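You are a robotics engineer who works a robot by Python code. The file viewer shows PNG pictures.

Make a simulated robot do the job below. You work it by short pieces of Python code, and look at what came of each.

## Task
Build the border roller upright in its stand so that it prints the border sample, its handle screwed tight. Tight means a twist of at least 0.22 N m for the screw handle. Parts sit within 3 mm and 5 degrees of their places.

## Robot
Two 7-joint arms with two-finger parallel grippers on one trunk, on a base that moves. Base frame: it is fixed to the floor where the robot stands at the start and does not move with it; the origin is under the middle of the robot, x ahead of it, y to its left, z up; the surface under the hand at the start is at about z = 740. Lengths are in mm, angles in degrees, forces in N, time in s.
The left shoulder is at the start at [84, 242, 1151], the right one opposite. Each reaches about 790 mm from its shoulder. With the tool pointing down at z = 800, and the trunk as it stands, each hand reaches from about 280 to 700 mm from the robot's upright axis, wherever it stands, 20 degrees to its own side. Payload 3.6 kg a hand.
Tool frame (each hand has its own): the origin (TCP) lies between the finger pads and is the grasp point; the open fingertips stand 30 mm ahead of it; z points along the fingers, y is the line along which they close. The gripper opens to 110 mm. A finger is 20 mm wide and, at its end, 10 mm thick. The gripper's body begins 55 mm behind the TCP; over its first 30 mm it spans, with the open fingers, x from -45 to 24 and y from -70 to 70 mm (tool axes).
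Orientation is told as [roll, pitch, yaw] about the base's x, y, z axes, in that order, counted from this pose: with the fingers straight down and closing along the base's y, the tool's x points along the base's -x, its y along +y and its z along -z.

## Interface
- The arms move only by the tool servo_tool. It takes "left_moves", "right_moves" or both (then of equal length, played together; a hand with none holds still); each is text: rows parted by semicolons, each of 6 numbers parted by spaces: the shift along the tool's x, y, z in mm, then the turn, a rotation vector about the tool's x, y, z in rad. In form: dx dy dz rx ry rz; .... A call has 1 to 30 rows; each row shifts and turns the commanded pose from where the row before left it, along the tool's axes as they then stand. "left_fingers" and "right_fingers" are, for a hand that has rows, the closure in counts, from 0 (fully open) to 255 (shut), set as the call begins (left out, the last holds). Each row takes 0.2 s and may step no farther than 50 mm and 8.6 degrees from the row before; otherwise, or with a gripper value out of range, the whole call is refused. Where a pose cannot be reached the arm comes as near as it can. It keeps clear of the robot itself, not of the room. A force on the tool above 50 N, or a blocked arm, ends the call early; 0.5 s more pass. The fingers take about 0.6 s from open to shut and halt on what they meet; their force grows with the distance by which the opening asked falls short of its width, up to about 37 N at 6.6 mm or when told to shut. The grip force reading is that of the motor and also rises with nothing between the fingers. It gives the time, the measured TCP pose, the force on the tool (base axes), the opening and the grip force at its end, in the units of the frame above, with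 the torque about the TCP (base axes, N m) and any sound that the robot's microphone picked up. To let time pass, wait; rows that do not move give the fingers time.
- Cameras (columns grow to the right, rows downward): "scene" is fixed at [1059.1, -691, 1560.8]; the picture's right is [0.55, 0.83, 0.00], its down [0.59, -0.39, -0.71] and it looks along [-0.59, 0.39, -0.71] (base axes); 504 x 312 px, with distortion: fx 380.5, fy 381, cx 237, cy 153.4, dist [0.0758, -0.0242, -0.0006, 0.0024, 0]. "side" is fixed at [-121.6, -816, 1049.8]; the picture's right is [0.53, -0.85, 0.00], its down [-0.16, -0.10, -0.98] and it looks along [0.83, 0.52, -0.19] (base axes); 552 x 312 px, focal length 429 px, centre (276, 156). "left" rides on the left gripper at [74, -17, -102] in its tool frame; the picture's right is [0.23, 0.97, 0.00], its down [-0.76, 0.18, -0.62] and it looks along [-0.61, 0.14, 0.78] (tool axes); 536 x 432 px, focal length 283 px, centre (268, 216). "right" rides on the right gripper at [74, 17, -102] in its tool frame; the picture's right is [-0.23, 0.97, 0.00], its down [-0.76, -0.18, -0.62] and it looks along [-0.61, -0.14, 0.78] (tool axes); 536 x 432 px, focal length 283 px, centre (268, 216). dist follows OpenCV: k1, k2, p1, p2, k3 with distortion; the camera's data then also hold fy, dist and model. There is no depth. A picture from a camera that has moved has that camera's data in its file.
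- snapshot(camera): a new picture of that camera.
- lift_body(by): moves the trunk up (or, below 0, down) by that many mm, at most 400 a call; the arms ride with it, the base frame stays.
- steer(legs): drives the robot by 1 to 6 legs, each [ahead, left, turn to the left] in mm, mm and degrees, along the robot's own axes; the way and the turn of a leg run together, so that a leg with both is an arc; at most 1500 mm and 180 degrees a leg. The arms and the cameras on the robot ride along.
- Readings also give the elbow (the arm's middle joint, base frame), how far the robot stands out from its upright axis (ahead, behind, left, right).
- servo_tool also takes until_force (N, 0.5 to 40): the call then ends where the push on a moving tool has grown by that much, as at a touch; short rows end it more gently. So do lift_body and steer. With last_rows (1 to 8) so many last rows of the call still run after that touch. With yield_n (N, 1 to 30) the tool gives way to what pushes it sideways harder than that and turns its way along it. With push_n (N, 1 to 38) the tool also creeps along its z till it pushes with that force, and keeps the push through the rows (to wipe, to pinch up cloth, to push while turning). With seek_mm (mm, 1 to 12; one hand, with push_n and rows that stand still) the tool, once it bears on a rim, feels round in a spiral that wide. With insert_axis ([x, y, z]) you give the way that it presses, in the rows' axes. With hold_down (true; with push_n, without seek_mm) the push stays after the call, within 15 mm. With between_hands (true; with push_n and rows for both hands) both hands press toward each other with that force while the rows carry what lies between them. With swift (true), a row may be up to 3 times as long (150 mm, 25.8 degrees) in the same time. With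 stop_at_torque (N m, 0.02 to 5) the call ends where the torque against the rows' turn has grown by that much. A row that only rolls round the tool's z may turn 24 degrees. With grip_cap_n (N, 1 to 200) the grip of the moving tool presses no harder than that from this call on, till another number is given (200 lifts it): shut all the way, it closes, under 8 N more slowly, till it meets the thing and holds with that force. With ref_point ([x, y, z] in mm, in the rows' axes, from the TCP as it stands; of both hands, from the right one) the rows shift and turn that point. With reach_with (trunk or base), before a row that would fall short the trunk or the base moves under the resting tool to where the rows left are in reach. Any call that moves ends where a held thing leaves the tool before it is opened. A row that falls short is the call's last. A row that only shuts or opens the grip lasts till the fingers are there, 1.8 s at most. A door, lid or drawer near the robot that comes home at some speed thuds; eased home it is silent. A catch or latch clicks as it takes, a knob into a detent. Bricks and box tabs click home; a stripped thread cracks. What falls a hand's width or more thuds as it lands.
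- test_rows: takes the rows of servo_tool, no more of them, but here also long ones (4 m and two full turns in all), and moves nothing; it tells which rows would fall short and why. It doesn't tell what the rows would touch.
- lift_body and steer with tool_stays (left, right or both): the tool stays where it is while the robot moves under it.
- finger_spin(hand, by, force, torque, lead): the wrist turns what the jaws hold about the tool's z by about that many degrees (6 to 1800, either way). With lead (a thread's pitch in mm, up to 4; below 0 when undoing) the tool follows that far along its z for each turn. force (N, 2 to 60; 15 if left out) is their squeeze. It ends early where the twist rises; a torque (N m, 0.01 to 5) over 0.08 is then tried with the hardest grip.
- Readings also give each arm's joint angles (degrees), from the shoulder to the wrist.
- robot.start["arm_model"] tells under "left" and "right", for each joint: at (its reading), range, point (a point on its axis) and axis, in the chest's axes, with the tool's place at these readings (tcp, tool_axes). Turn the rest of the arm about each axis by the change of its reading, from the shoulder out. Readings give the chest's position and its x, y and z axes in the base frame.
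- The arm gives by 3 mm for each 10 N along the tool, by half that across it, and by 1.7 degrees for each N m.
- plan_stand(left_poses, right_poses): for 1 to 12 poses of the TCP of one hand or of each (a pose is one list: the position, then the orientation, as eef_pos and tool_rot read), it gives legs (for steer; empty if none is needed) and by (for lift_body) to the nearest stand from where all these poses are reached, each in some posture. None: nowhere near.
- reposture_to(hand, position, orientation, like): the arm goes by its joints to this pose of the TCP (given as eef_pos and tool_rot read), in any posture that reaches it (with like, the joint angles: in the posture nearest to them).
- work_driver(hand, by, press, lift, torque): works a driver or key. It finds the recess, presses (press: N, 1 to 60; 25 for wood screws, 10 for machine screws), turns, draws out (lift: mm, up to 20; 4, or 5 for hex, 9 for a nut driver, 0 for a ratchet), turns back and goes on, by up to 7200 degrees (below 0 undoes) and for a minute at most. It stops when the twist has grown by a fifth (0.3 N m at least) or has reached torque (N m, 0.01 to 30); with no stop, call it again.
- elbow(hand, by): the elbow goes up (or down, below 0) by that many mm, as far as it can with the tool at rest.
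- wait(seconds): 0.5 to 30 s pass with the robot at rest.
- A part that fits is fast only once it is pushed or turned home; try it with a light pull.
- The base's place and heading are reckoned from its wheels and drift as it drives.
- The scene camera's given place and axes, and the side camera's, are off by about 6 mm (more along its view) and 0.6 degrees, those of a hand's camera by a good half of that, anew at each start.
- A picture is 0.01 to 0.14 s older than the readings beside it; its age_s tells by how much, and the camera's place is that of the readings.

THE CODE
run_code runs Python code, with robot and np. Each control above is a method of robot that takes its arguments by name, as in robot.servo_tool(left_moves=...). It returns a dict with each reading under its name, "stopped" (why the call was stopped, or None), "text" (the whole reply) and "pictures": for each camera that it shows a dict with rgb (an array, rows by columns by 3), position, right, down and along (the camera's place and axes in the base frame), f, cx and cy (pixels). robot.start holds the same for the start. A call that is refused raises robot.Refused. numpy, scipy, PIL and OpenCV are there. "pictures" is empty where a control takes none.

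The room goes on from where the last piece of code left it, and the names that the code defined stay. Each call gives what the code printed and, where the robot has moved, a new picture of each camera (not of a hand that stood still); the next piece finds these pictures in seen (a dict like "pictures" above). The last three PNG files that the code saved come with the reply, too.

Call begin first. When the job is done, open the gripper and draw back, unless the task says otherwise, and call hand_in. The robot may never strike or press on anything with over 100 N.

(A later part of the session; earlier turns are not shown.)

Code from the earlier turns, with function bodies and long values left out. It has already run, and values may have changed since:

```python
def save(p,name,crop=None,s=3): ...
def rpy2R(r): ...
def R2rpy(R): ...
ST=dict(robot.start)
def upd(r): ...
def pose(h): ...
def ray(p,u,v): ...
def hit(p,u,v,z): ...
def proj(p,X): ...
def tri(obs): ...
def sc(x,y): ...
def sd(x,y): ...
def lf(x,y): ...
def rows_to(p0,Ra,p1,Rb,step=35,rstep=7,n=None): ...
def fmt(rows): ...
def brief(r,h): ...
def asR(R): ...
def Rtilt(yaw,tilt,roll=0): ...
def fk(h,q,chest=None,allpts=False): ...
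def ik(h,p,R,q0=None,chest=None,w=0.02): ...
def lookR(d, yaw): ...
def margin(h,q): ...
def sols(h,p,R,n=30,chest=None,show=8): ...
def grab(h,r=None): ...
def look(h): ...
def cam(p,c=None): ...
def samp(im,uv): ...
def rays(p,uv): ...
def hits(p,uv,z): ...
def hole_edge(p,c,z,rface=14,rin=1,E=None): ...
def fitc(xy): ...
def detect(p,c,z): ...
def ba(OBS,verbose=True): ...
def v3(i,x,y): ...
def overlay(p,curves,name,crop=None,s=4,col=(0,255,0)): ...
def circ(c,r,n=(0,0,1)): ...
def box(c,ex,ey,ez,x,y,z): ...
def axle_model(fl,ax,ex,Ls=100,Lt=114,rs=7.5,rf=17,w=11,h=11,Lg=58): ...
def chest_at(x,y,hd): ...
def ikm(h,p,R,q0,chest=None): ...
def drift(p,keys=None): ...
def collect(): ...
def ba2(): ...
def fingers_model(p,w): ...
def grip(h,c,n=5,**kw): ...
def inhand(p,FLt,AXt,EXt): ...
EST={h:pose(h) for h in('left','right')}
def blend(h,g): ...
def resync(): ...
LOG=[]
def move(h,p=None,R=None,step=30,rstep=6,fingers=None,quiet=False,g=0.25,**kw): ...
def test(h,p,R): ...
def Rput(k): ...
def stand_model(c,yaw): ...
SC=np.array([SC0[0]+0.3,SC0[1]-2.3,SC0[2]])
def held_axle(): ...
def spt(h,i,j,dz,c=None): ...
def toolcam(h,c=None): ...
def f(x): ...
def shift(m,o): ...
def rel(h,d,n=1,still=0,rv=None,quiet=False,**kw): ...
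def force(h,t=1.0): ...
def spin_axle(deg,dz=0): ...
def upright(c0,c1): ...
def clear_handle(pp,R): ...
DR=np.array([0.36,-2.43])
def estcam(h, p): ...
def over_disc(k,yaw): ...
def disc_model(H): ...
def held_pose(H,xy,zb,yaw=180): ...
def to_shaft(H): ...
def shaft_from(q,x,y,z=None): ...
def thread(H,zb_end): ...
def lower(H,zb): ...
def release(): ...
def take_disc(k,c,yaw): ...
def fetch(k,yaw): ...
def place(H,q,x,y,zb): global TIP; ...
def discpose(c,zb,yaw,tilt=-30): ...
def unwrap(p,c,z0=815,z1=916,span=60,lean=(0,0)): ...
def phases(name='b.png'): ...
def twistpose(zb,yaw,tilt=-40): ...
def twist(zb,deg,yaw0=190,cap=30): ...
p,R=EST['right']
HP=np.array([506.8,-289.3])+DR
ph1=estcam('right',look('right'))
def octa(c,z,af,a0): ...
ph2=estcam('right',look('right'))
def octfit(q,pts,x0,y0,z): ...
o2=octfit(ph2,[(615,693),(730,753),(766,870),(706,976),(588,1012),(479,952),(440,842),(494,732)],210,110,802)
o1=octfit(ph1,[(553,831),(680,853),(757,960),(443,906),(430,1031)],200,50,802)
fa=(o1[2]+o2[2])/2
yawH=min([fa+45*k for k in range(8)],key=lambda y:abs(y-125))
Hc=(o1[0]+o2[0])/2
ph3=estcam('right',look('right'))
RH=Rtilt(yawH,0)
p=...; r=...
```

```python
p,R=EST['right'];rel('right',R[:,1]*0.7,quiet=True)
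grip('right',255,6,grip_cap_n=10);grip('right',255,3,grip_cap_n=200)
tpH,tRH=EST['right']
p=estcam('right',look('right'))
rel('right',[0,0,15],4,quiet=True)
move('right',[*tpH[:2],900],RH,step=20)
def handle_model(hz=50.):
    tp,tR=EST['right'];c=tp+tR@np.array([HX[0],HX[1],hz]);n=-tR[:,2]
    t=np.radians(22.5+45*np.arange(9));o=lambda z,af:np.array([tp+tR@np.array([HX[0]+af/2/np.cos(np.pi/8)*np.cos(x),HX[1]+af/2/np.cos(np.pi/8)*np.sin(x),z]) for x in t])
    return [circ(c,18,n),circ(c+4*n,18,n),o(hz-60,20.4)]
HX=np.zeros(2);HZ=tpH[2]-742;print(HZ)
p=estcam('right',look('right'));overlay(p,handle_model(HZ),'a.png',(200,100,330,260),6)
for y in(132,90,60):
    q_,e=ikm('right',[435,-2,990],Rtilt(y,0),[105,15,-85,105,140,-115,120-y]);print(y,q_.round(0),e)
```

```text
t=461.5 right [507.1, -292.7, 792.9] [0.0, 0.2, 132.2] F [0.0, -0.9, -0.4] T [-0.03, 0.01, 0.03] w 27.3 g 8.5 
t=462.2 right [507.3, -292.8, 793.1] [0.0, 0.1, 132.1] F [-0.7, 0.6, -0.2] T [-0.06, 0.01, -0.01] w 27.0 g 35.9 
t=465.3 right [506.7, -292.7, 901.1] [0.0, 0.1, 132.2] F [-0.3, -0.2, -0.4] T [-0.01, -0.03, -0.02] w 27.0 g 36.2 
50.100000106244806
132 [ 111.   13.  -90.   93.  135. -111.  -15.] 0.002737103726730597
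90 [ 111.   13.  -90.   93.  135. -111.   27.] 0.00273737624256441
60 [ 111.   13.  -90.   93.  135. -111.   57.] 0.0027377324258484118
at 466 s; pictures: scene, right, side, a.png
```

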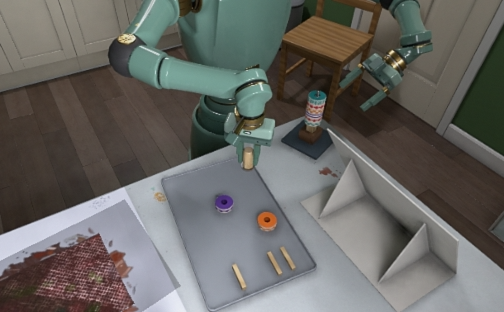

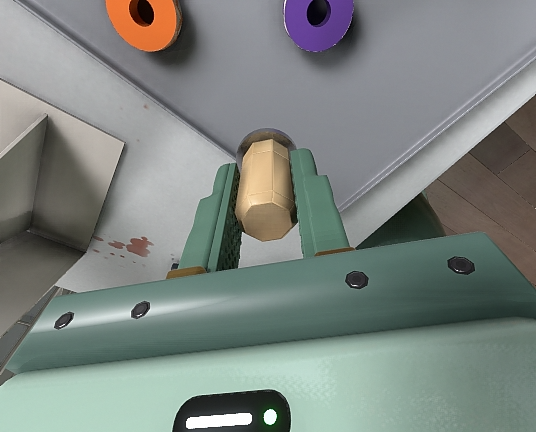

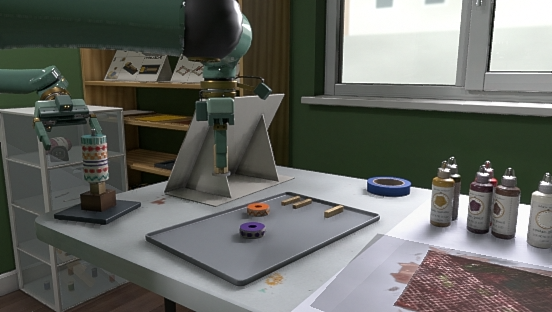

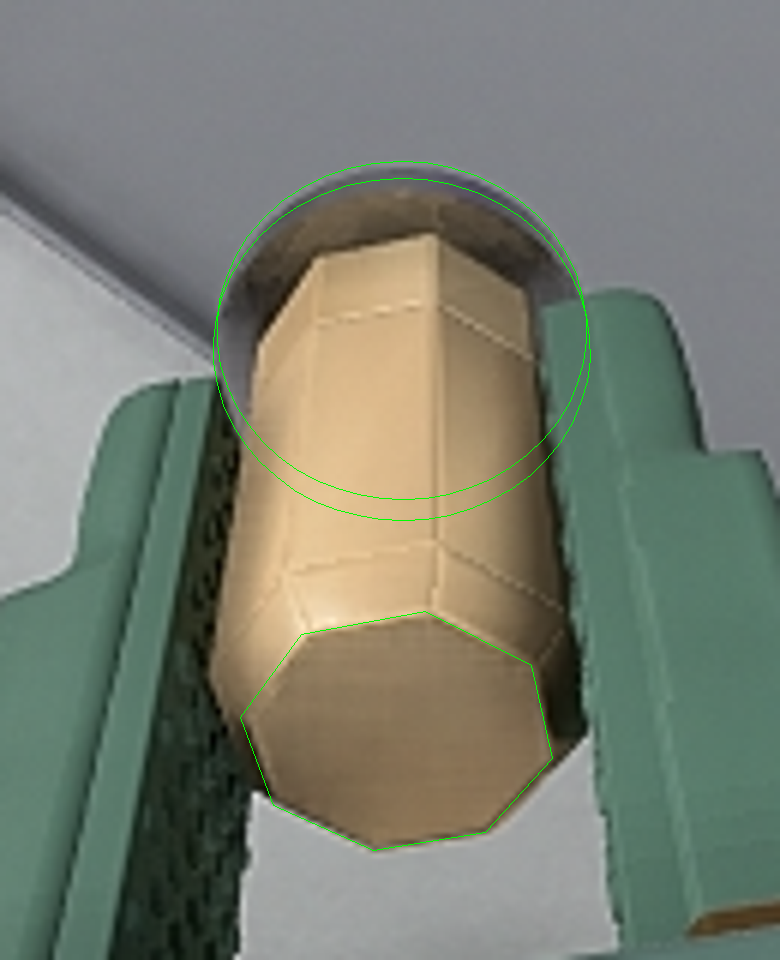

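```python
move('right',[460,-230,1015],Rtilt(150,0),step=25,quiet=True)
T0_=np.array([436.,-1.5])
move('right',[*T0_,1015],Rtilt(165,0),step=25,quiet=True)
move('right',[*T0_,929+HZ+12],Rtilt(165,0),step=5,until_force=4);print(ST['right_joint angles'])
def roller_model(c): return [circ([*c,913],24),circ([*c,929],4),circ([*c,913],4)]
def both():
    a=estcam('right',look('right'));b=look('left')
    overlay(a,handle_model(HZ)+roller_model(T0_),'a.png',(210,80,320,190),9)
    overlay(b,handle_model(HZ)+roller_model(T0_),'b.png',(200,200,290,275),12);return a,b
a,b=both()
```

```text
t=471.3 right [436.1, -0.6, 989.3] [-0.1, -0.1, 165.0] F [0.8, 0.1, -0.2] T [0.01, -0.03, 0.02] w 27.0 g 36.5 
[110.7, 12.6, -90.1, 93.4, 134.8, -111.1, -48.1]
at 472 s; pictures: scene, right, side, a.png, b.png
```

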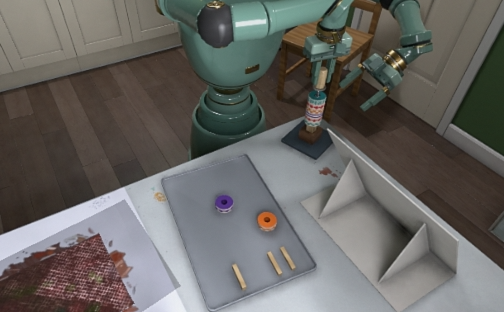

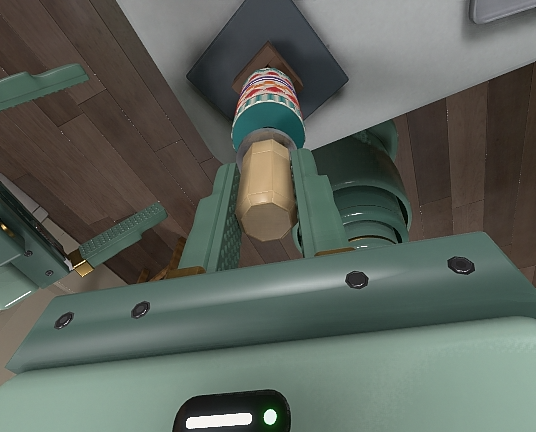

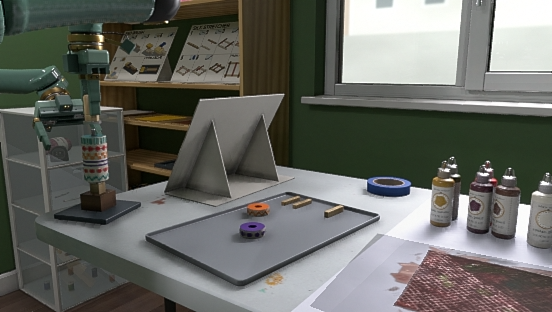

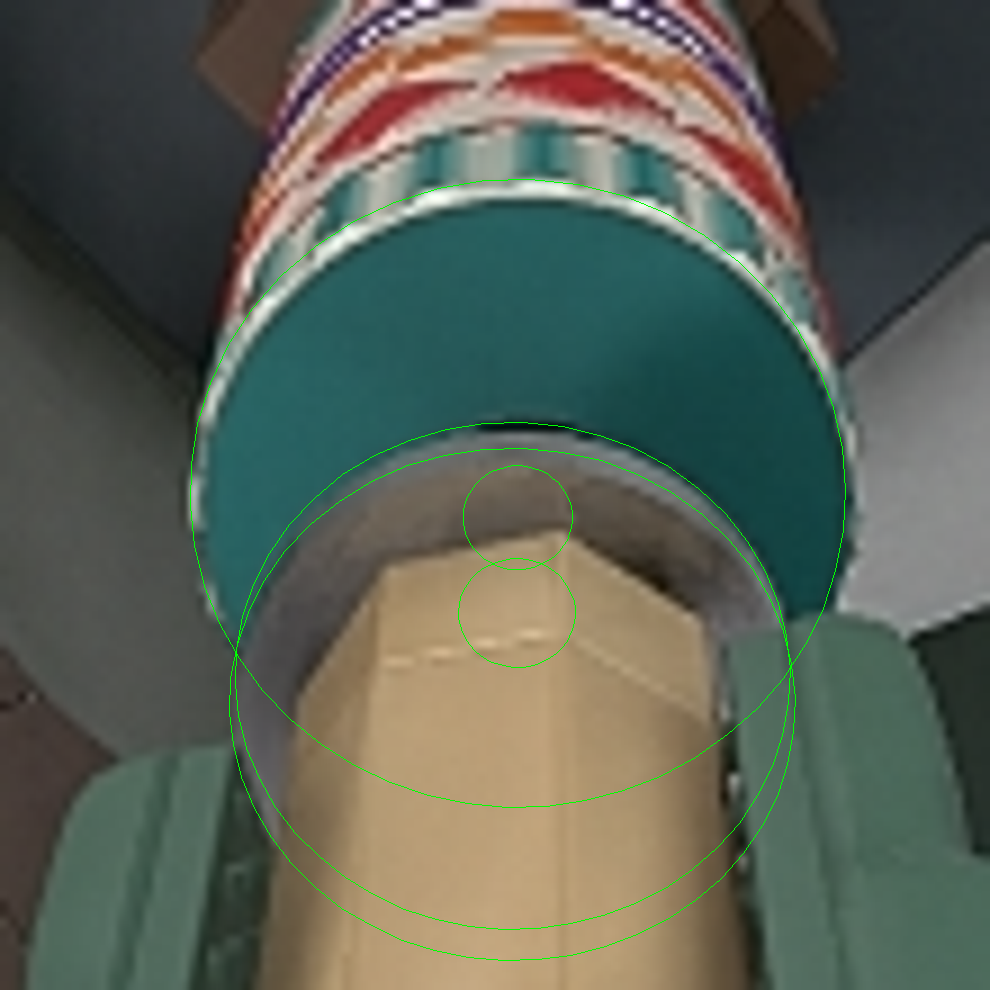

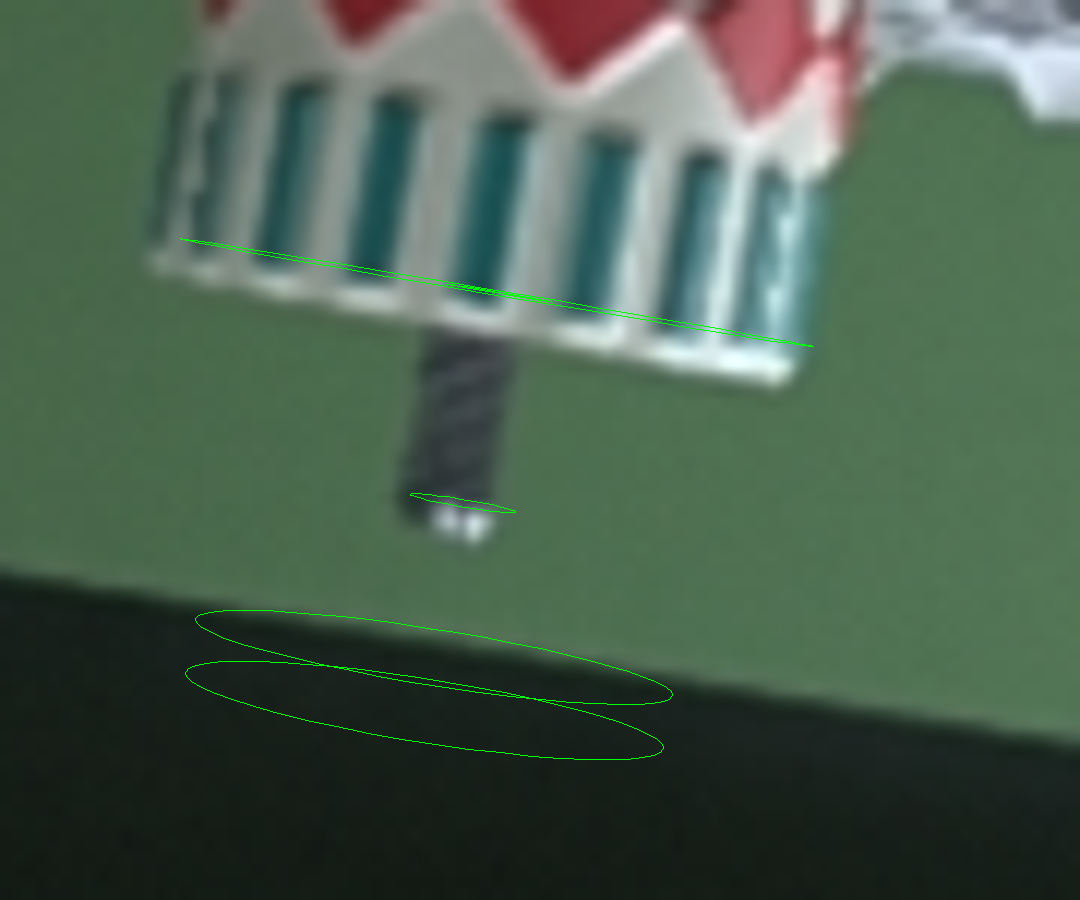

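```python
a_=np.radians(-105);Lv=np.array([SC[0]-115*np.cos(a_),SC[1]-115*np.sin(a_),935])
move('left',Lv,Rtilt(-105,52),step=10,until_force=5);print(ST['left_joint angles'])
T0_=T0_+np.array([-1.0,0.3])*1.0+np.array([0.26,0.97])*0.0+Rtilt(165,0)[:2,1]*0.55
print(T0_)
move('right',[*T0_,929+HZ+4.5],Rtilt(165,0),step=2,until_force=4,g=0)
def both(crop=(205,150,295,240)):
    a=estcam('right',look('right'));b=look('left')
    overlay(a,handle_model(HZ)+roller_model(T0_),'a.png',(210,80,320,190),9)
    overlay(b,[],'b.png',crop,12);return a,b
a,b=both()
```

```text
t=474.4 left [462.3, 108.0, 935.0] [0.1, -52.3, -104.8] F [0.3, -0.1, 0.3] T [0.03, -0.02, 0.0] w 110.1 g 0.1 
[82.2, 45.1, -74.6, 93.9, 145.4, -78.6, -45.2]
[434.86  -1.73]
t=475.5 right [435.2, -1.4, 983.8] [-0.1, -0.1, 165.0] F [0.2, 0.2, -0.2] T [0.01, 0.01, 0.0] w 27.0 g 36.1
at 477 s; pictures: scene, right, left, side, a.png, b.png
```

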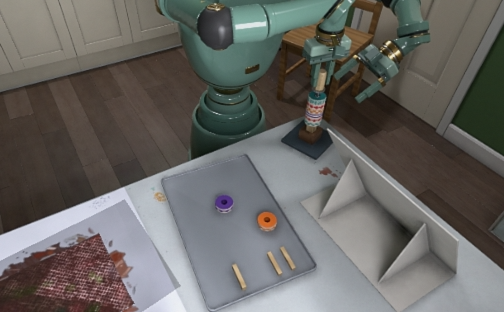

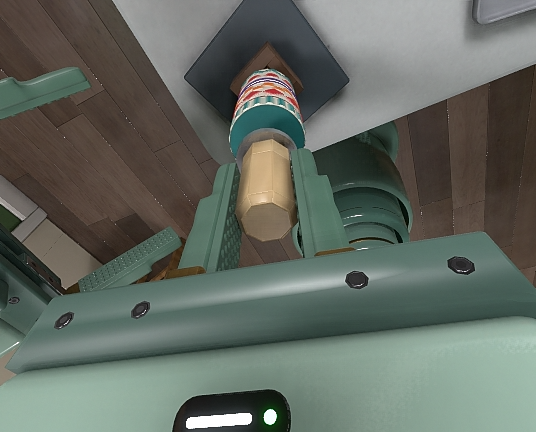

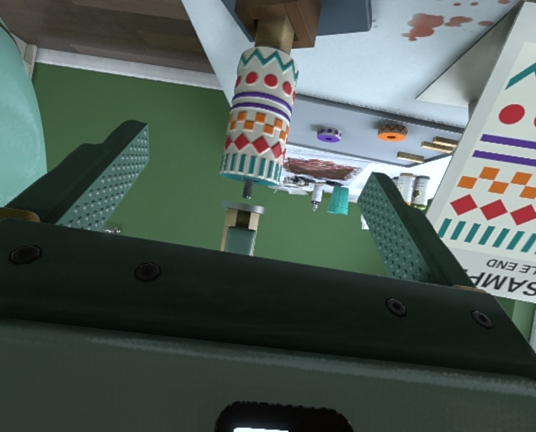

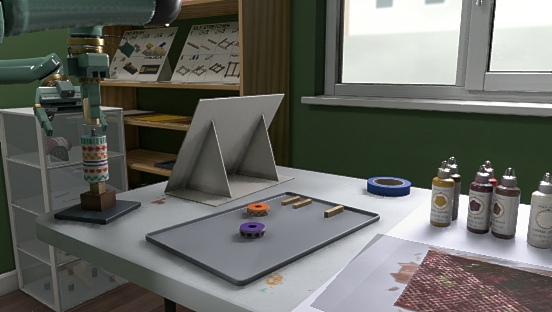

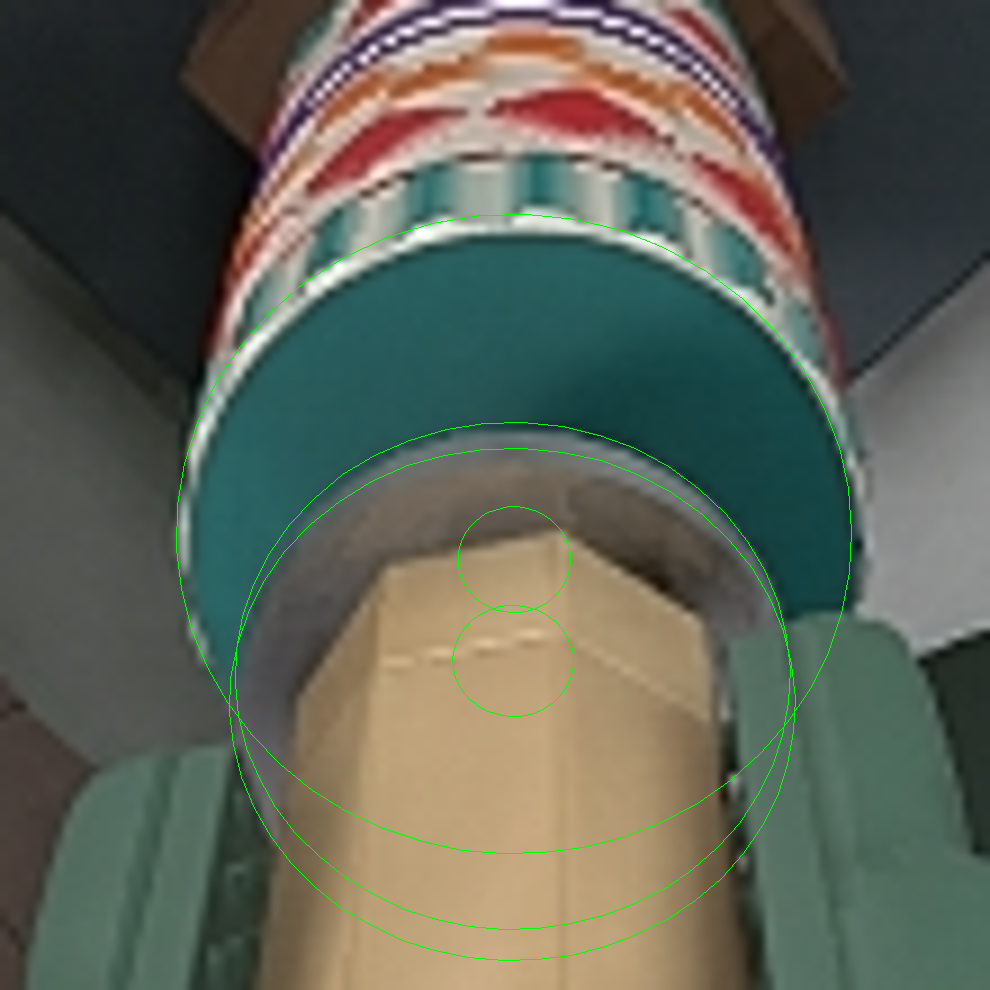

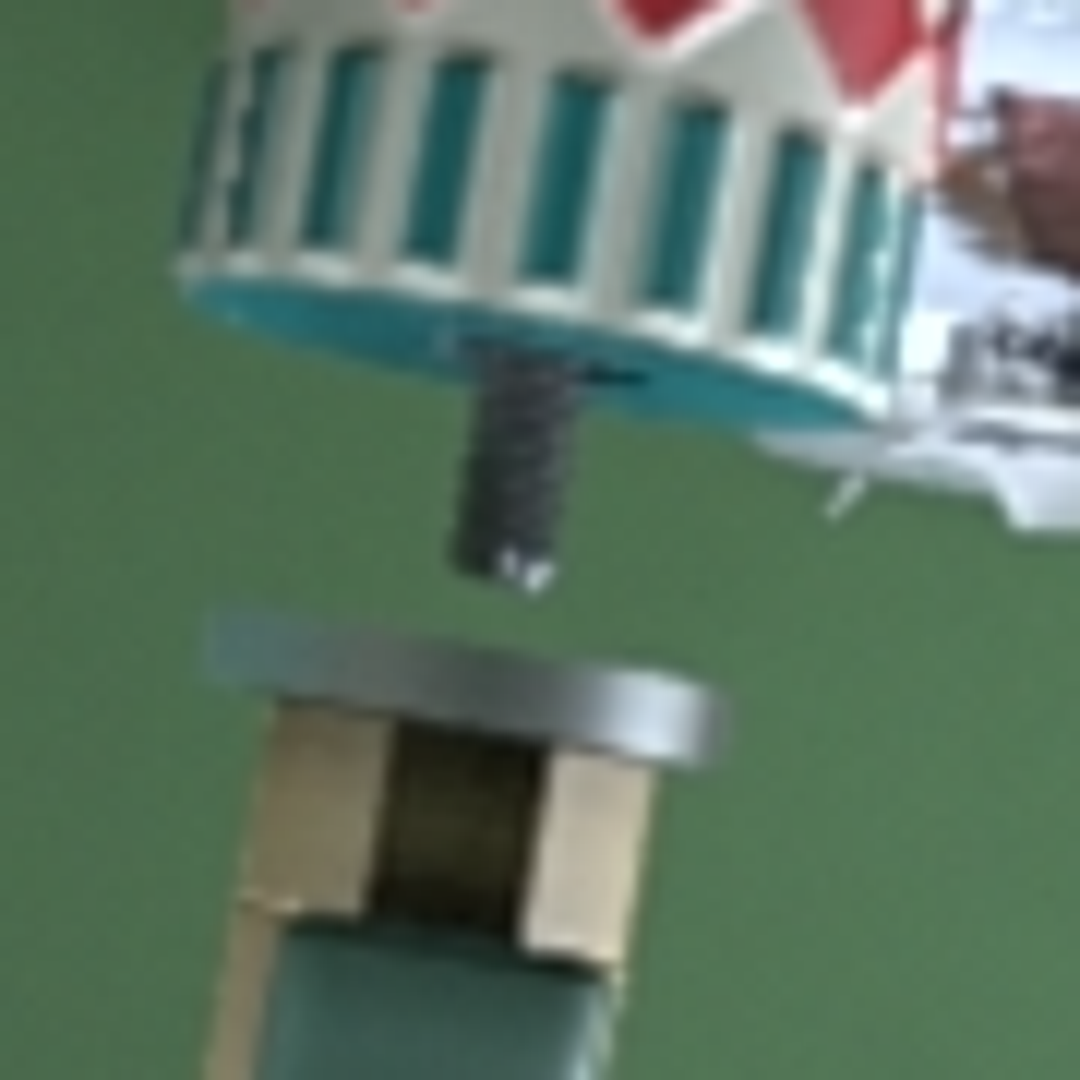

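```python
T0_=T0_+1.3*np.array([np.cos(np.radians(-15)),np.sin(np.radians(-15))])+Rtilt(165,0)[:2,1]*0.5
move('right',[*T0_,929+HZ+3],Rtilt(165,0),step=1,until_force=4,g=0)
a,b=both()
```

```text
t=477.5 right [435.0, -2.1, 981.2] [0.0, -0.1, 165.0] F [0.2, 0.6, -0.7] T [-0.01, -0.02, 0.01] w 27.0 g 36.4
at 479 s; pictures: scene, side, a.png, b.png
```

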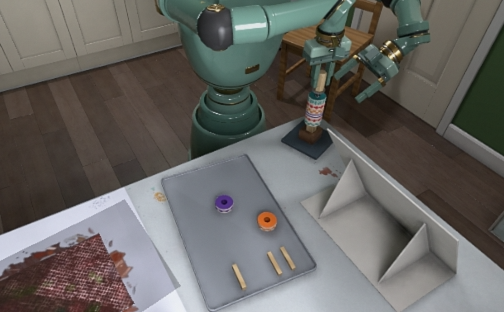

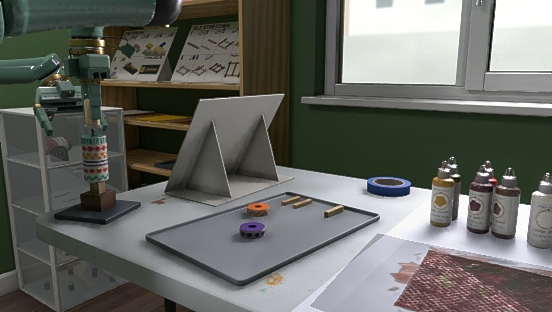

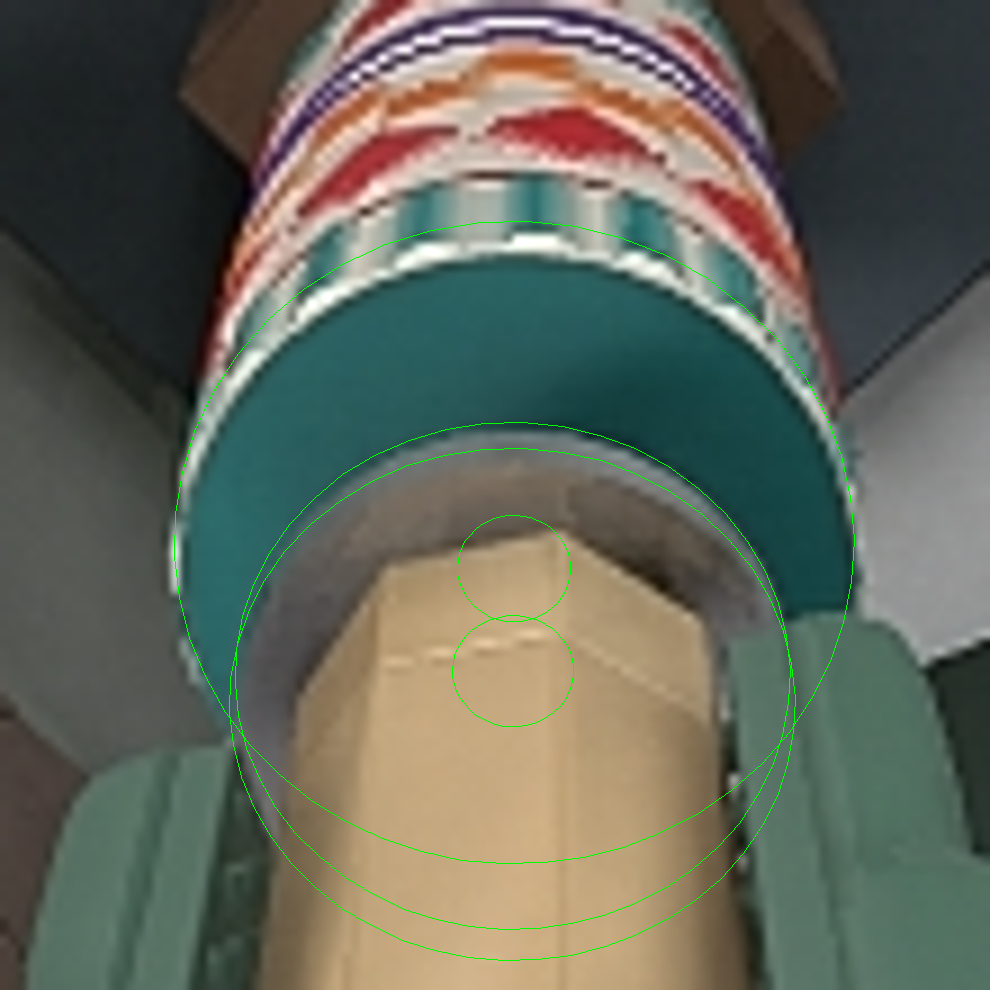

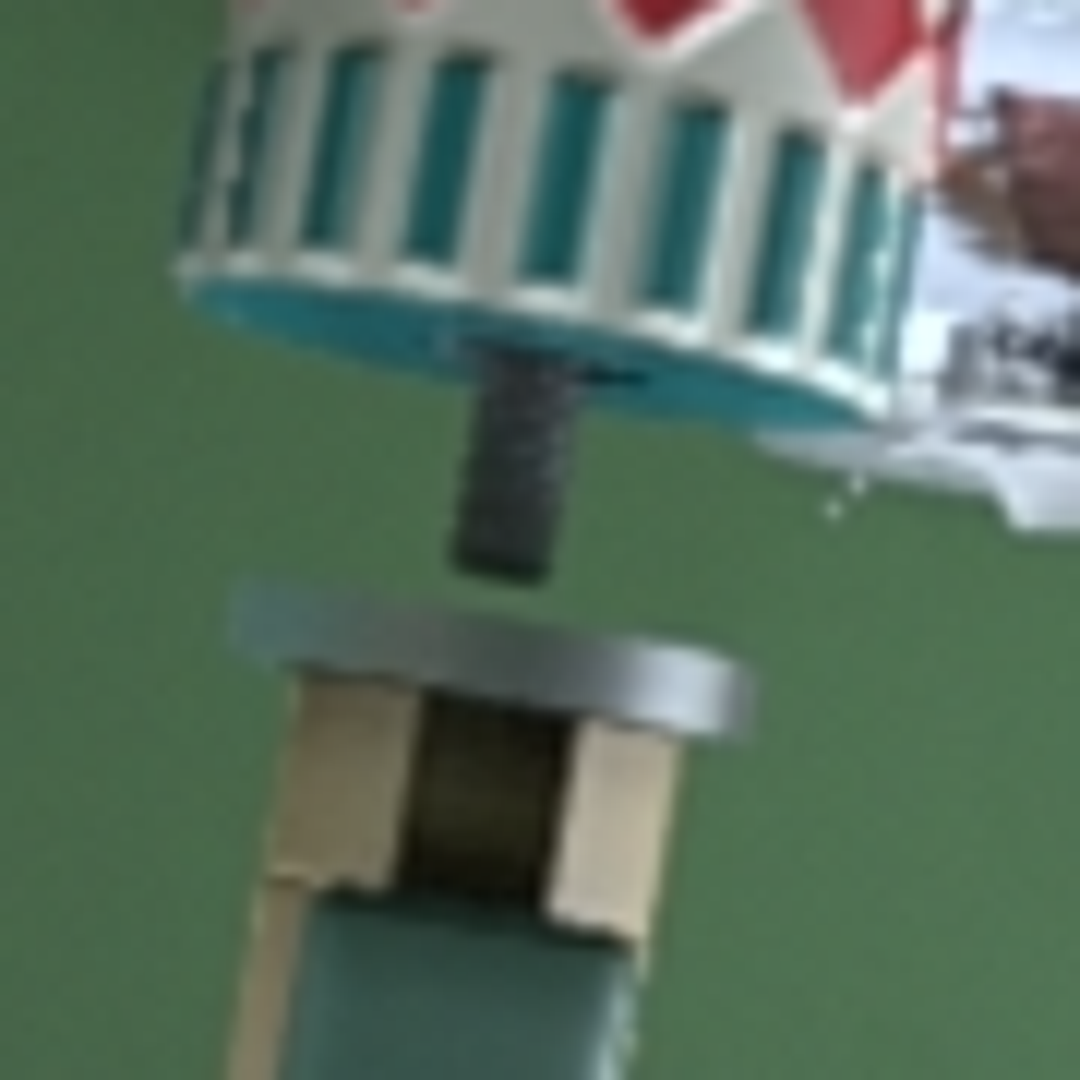

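```python
F0,T0=force('right',1.0);print(F0,T0)
r=move('right',[*T0_,929+HZ-17],Rtilt(165,0),step=1,until_force=4,g=0)
F,T=force('right');print(F-F0,T-T0,ST['right_eef_pos'])
a,b=both()
```

```text
[ 0.2  0.3 -0.1] [0.01 0.01 0.  ]
t=483.2 right [435.5, -1.2, 968.0] [-0.1, 0.0, 165.0] F [0.2, 0.2, 1.1] T [0.0, -0.04, -0.05] w 27.0 g 35.4 STOP:stopped in row 16 (right hand): the force on the tool changed by as much as was asked; the commanded pose now lies on the row's line, as far along as the tool got
[ 1.  -0.2 -1.3] [ 0.03 -0.13  0.02] [435.0, -1.4, 968.0]
at 485 s; pictures: scene, right, side, a.png, b.png
```

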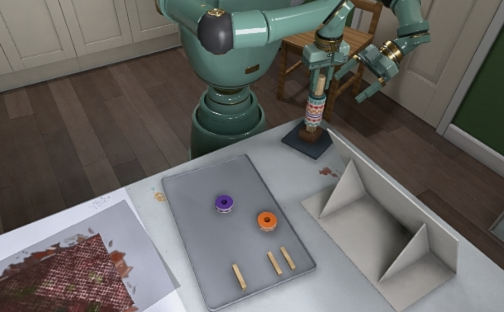

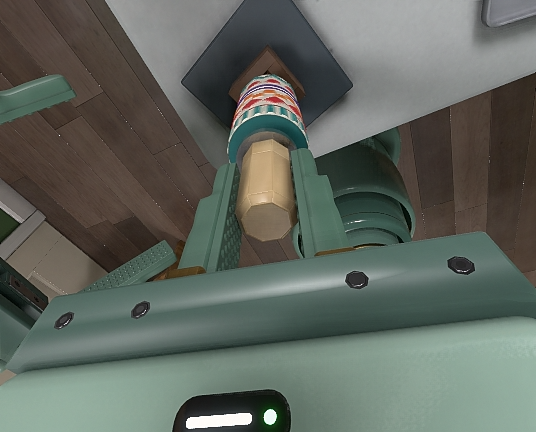

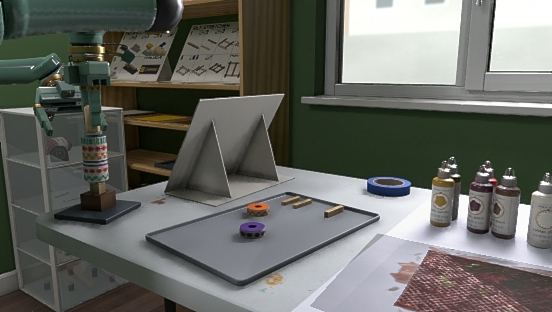

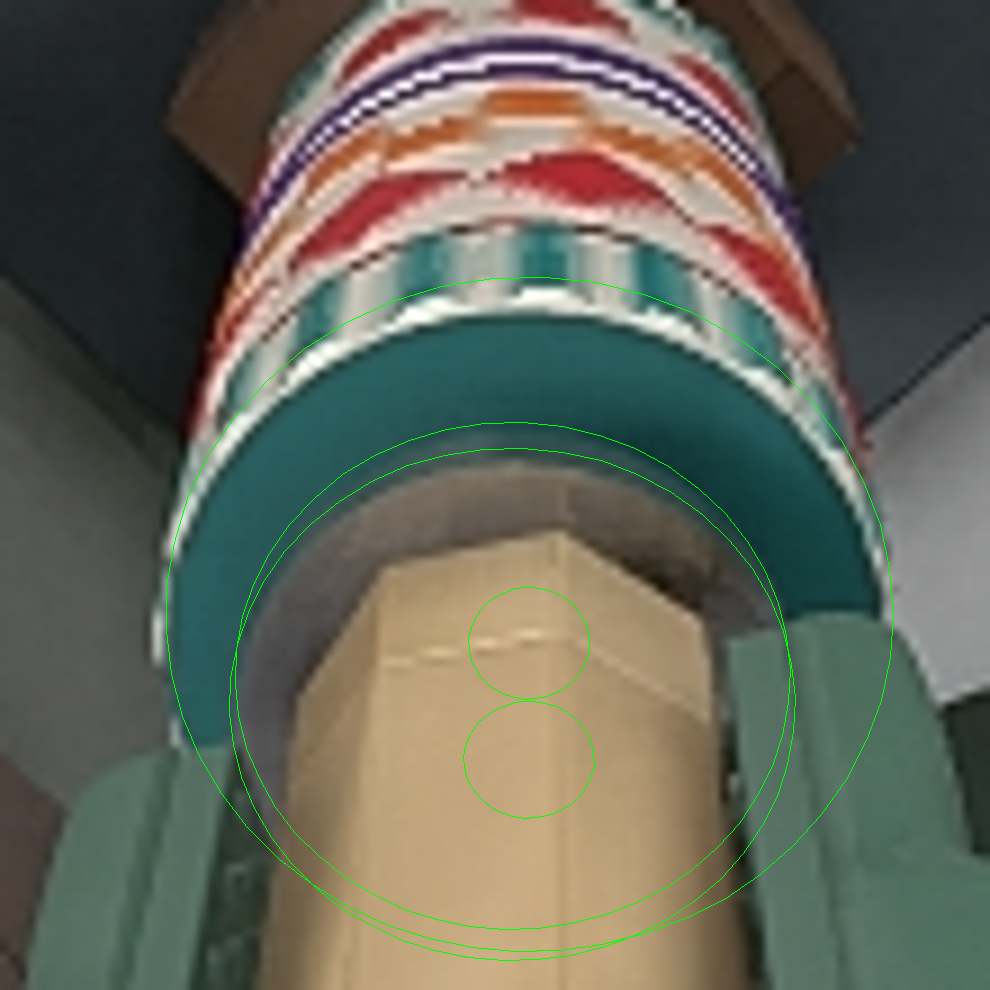

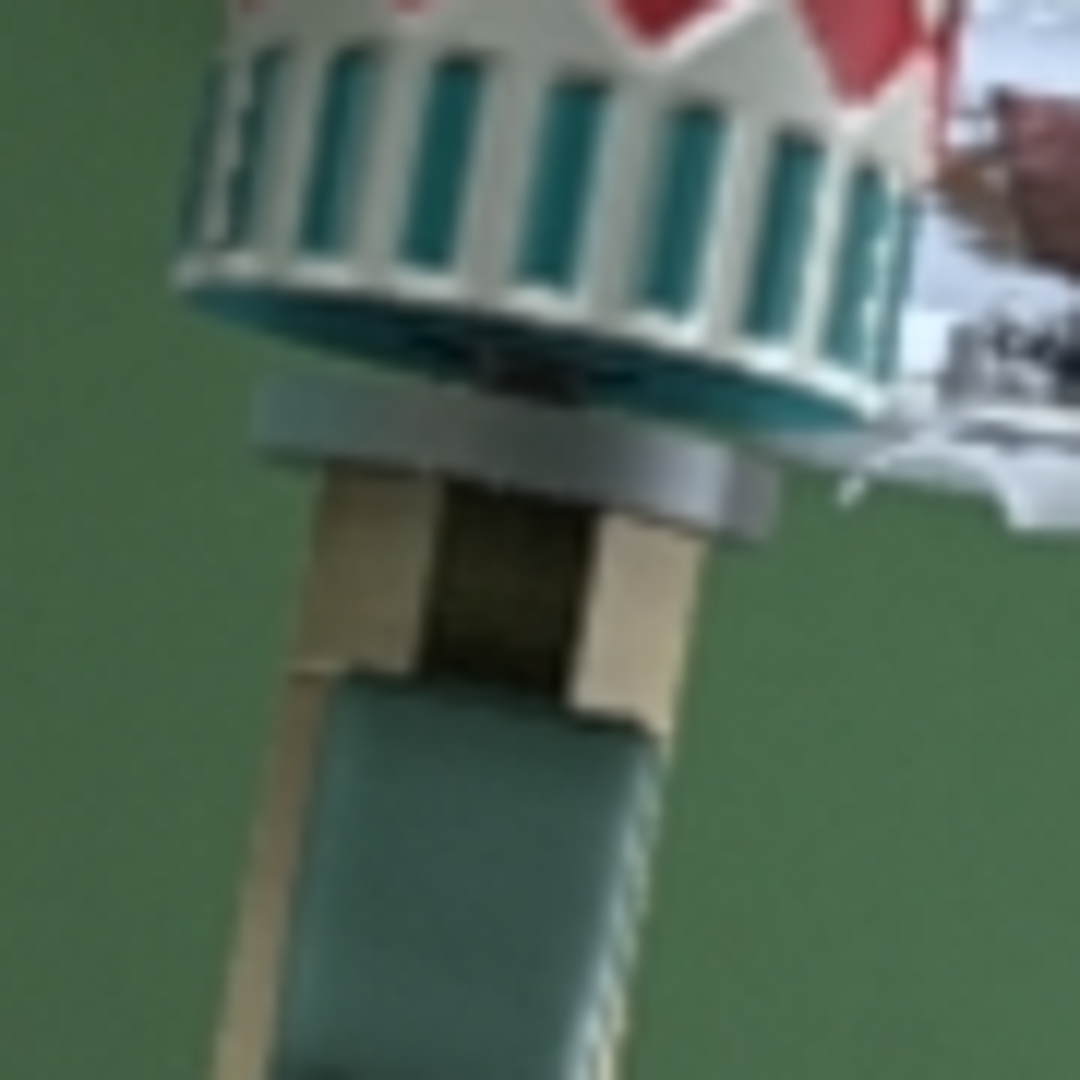

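```python
def turn(deg,lead=1.25,per=12,**kw):
    n=int(np.ceil(abs(deg)/per));rows=[[0,0,lead*deg/360/n,0,0,np.radians(deg/n)]]*n
    r=upd(robot.servo_tool(right_moves=fmt(rows),**kw));LOG.append(r['text']);brief(r,'right');print('q7',r['right_joint angles'][6])
    EST['right']=pose('right');return r
rel('right',[0,0,-1.0],quiet=True)
r=turn(192,push_n=3,stop_at_torque=0.18);print(r['text'][-400:])
F,T=force('right');print(F-F0,T-T0,ST['right_eef_pos'])
b=look('left');overlay(b,[],'b.png',(205,150,295,240),12)
```

```text
t=489.7 right [433.8, -1.4, 966.0] [0.2, 0.1, -26.9] F [-0.2, 1.6, 2.3] T [0.17, 0.12, 0.06] w 27.0 g 35.4 
q7 113.2
: [137.9, 2.1, -127.9, 94.3, 149.2, -68.4, 113.2]
right_elbow: [315.1, -228.7, 1292.0]
right joints allow a turn about the tool's z of: [70.0, -350.0]
trunk travel left (down, up): [-240.0, 523.0]
robot x, y, heading: [-38.2, 2.4, 0.1]
stands out: [604.0, 299.0, 516.0, 309.0]
chest position: [33.6, 0.4, 1126.2]
chest axes: [[0.9783, -0.0009, -0.2071], [0.0009, 1.0, -0.0002], [0.2071, 0.0, 0.9783]]
[-1.4  1.6  1.8] [0.23 0.14 0.04] [433.9, -1.4, 966.1]
at 491 s; pictures: scene, right, side, b.png
```

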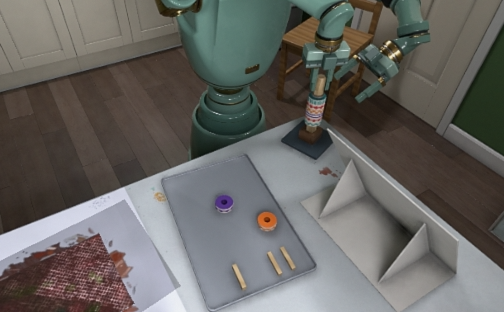

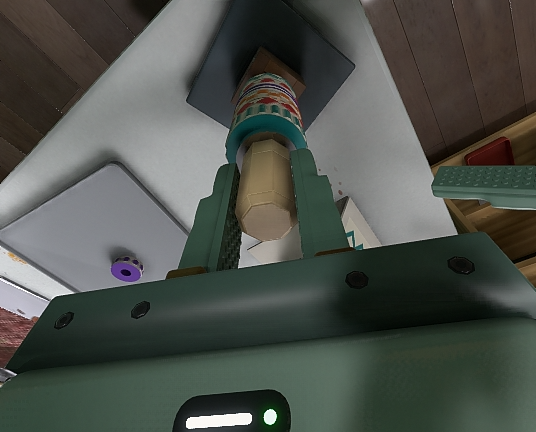

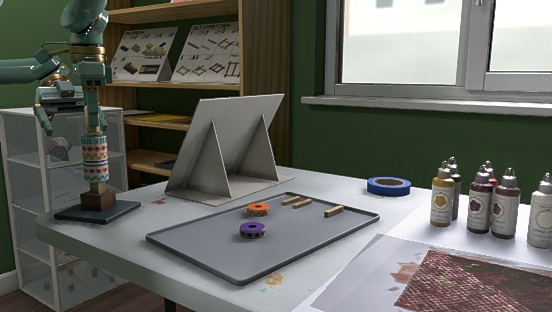

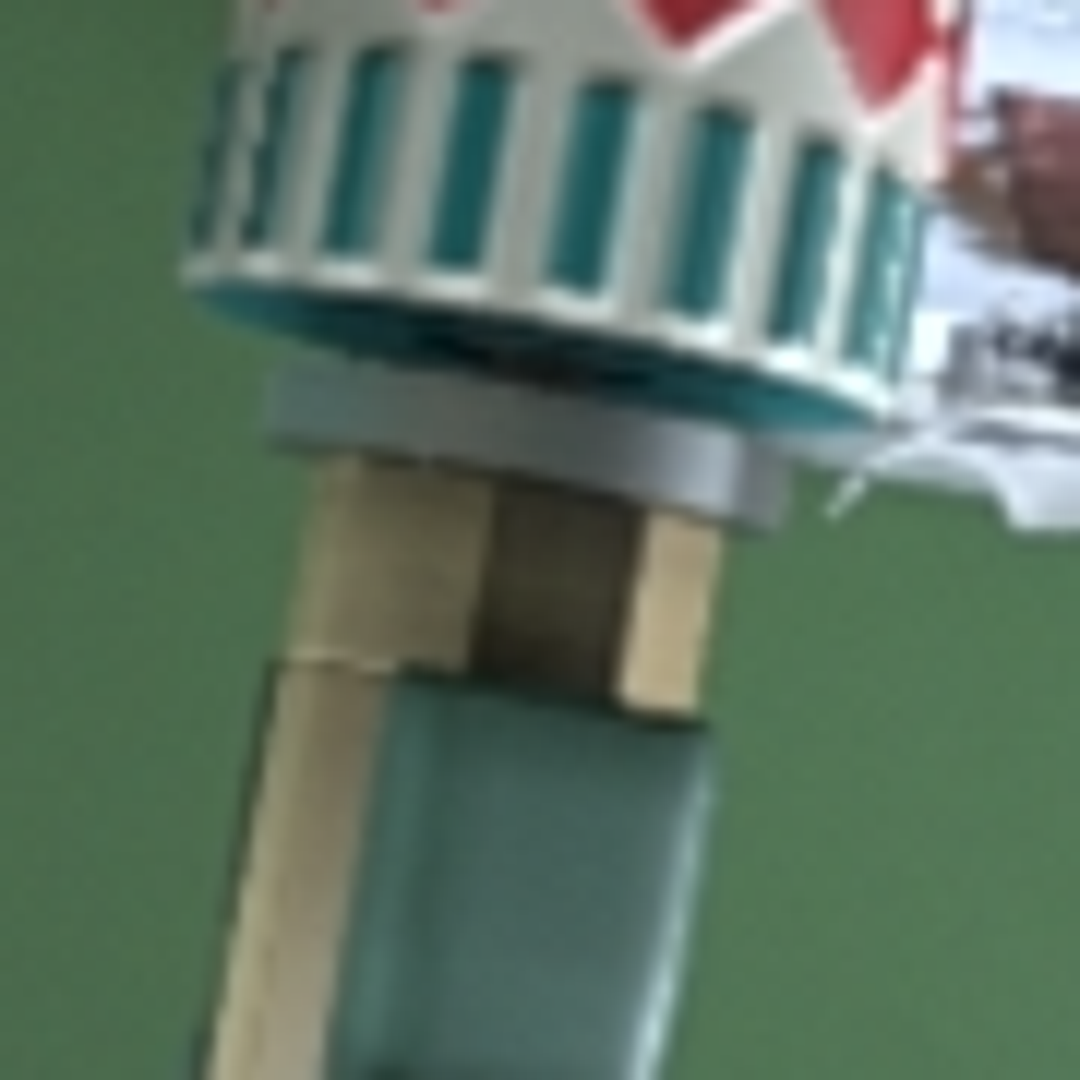

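```python
def regrip(back=180):
    grip('right',160,3)
    rows=[[0,0,0,0,0,-np.radians(15)]]*int(back/15)
    r=upd(robot.servo_tool(right_moves=fmt(rows)));EST['right']=pose('right')
    p=estcam('right',look('right'));overlay(p,handle_model(HZ),'a.png',(200,100,330,260),6)
    grip('right',255,4,grip_cap_n=200)
def meanFT(n=4):
    a=np.array([np.r_[force('right',0.5)] for i in range(n)]);return a.mean(0)
regrip(180)
r=turn(180,per=10,push_n=2,stop_at_torque=0.12);print(meanFT())
b=look('left');overlay(b,[],'b.png',(205,150,295,240),12)
```

```text
t=492.1 right [434.8, -2.1, 966.4] [0.1, -0.3, -26.7] F [0.0, 0.1, 1.3] T [0.0, 0.04, -0.02] w 40.8 g 0.0 
t=496.6 right [435.4, -0.9, 964.7] [0.0, 0.0, 153.1] F [0.9, 0.0, 1.3] T [0.05, 0.02, 0.03] w 26.8 g 37.1 
t=500.7 right [435.2, -1.7, 965.8] [0.3, 0.2, -27.1] F [-0.6, 1.1, 1.9] T [0.24, 0.13, 0.02] w 26.8 g 37.2 
q7 119.3
[-0.55  1.    1.62  0.23  0.14  0.01]
at 503 s; pictures: scene, side, a.png, b.png
```

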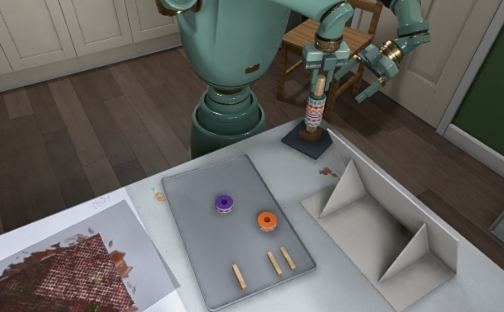

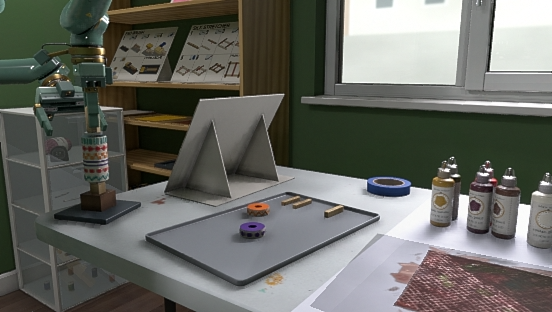

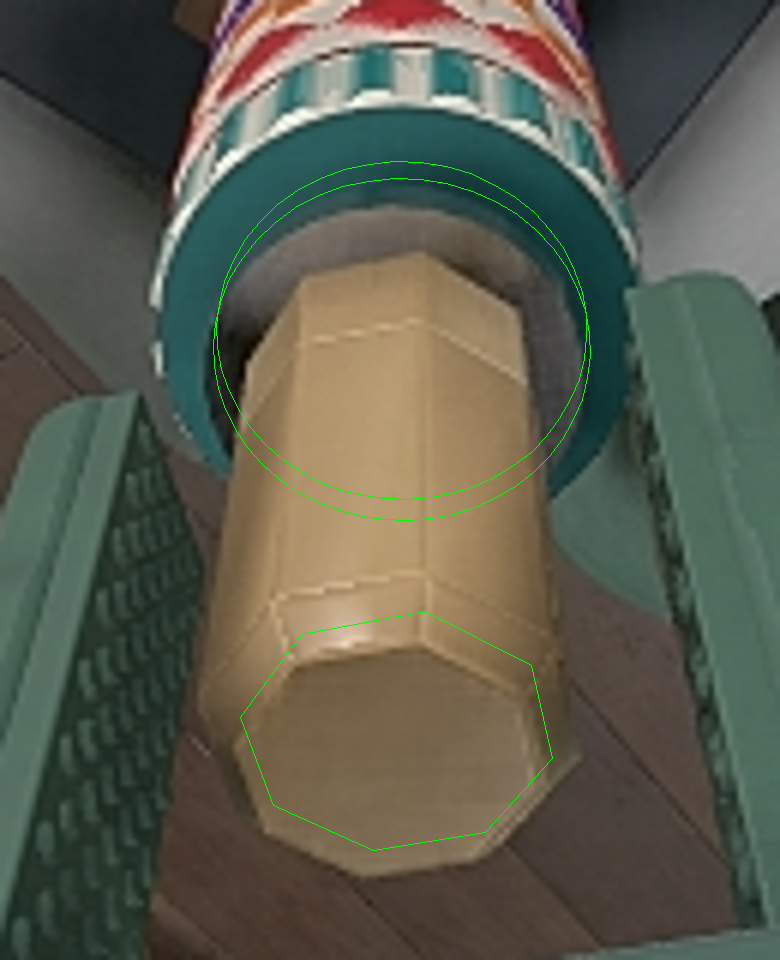

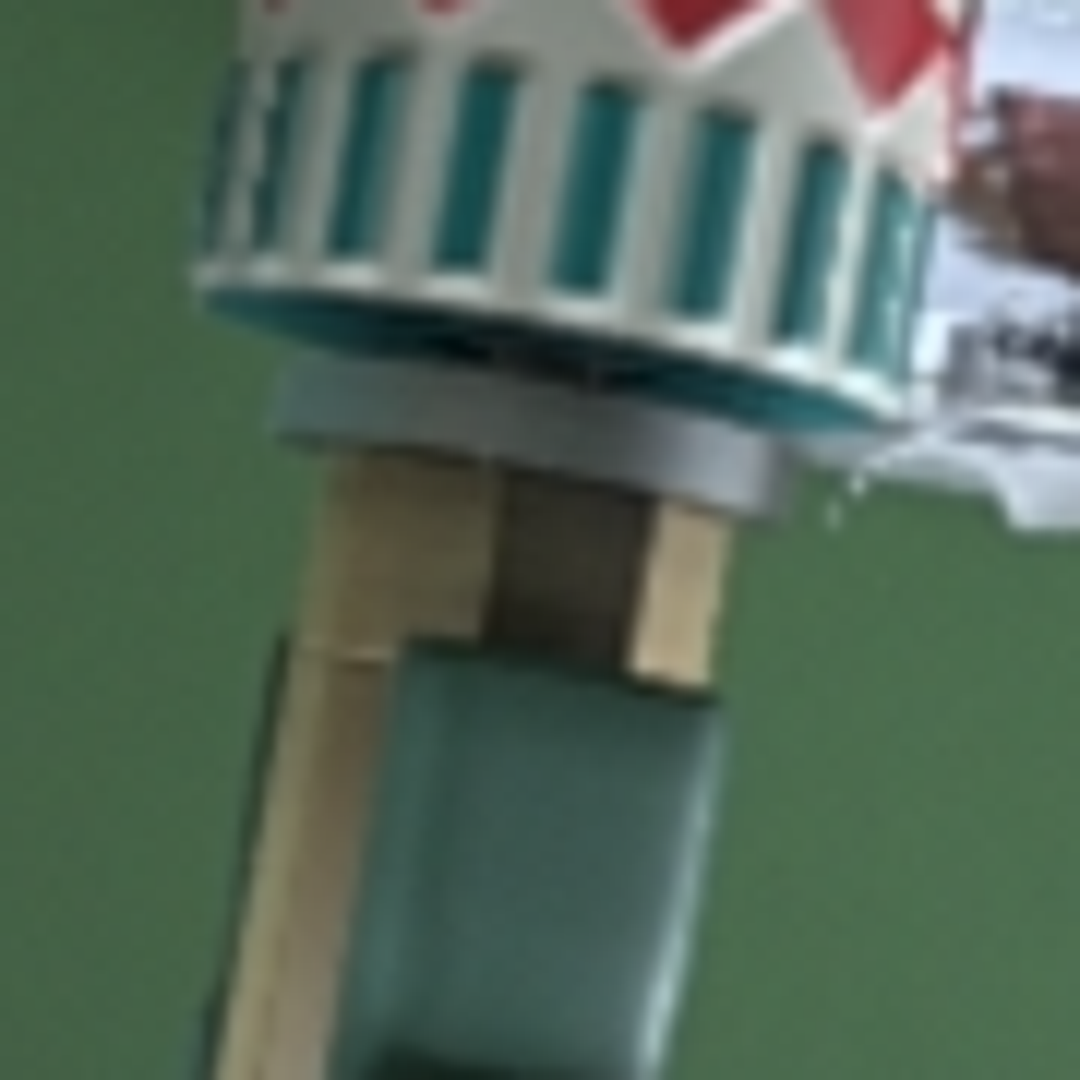

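```python
def regrip(back=180,d=(0,0,0.6)):
    grip('right',160,3)
    EST['right']=pose('right');rel('right',list(d),quiet=True)
    rows=[[0,0,0,0,0,-np.radians(15)]]*int(back/15)
    r=upd(robot.servo_tool(right_moves=fmt(rows)));EST['right']=pose('right')
    p=estcam('right',look('right'));overlay(p,handle_model(HZ),'a.png',(200,100,330,260),6)
    grip('right',255,4,grip_cap_n=200)
for i in range(2):
    regrip(180,(-0.6,1.2,1.8) if i==0 else (0,0,0.6))
    r=turn(180,per=8,push_n=2,stop_at_torque=0.12);print(meanFT())
    if r['stopped']: break
b=look('left');overlay(b,[],'b.png',(205,150,295,240),12)
```

```text
t=504.2 right [435.2, -2.4, 963.6] [-0.3, -0.3, -26.9] F [0.3, -0.2, 0.2] T [-0.03, -0.01, -0.02] w 41.0 g 0.2 
t=509.2 right [434.2, -0.8, 964.8] [-0.1, 0.1, 152.9] F [0.2, 0.6, -0.5] T [0.02, 0.03, 0.0] w 27.1 g 36.7 
t=514.3 right [435.8, -0.9, 965.9] [0.1, -0.1, -26.8] F [0.9, 0.6, 0.2] T [0.2, 0.04, 0.04] w 27.1 g 37.2 
q7 121.0
[ 1.3   0.8   1.8   0.11 -0.09  0.  ]
t=517.4 right [434.4, -0.1, 964.8] [0.0, -0.1, -26.7] F [-0.3, 0.0, -1.1] T [-0.02, -0.03, -0.01] w 41.1 g 0.1 
t=522.4 right [435.2, -1.8, 964.2] [0.2, 0.0, 152.9] F [-0.5, -0.7, 1.0] T [0.0, 0.02, 0.0] w 27.0 g 37.0 
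t=527.5 right [434.2, -0.3, 963.4] [0.0, 0.0, -27.0] F [0.4, 0.5, 1.9] T [0.19, -0.03, 0.07] w 27.0 g 36.8 
q7 121.2
[ 0.3   0.7   1.5   0.16 -0.05 -0.02]
at 530 s; pictures: scene, side, a.png, b.png
```

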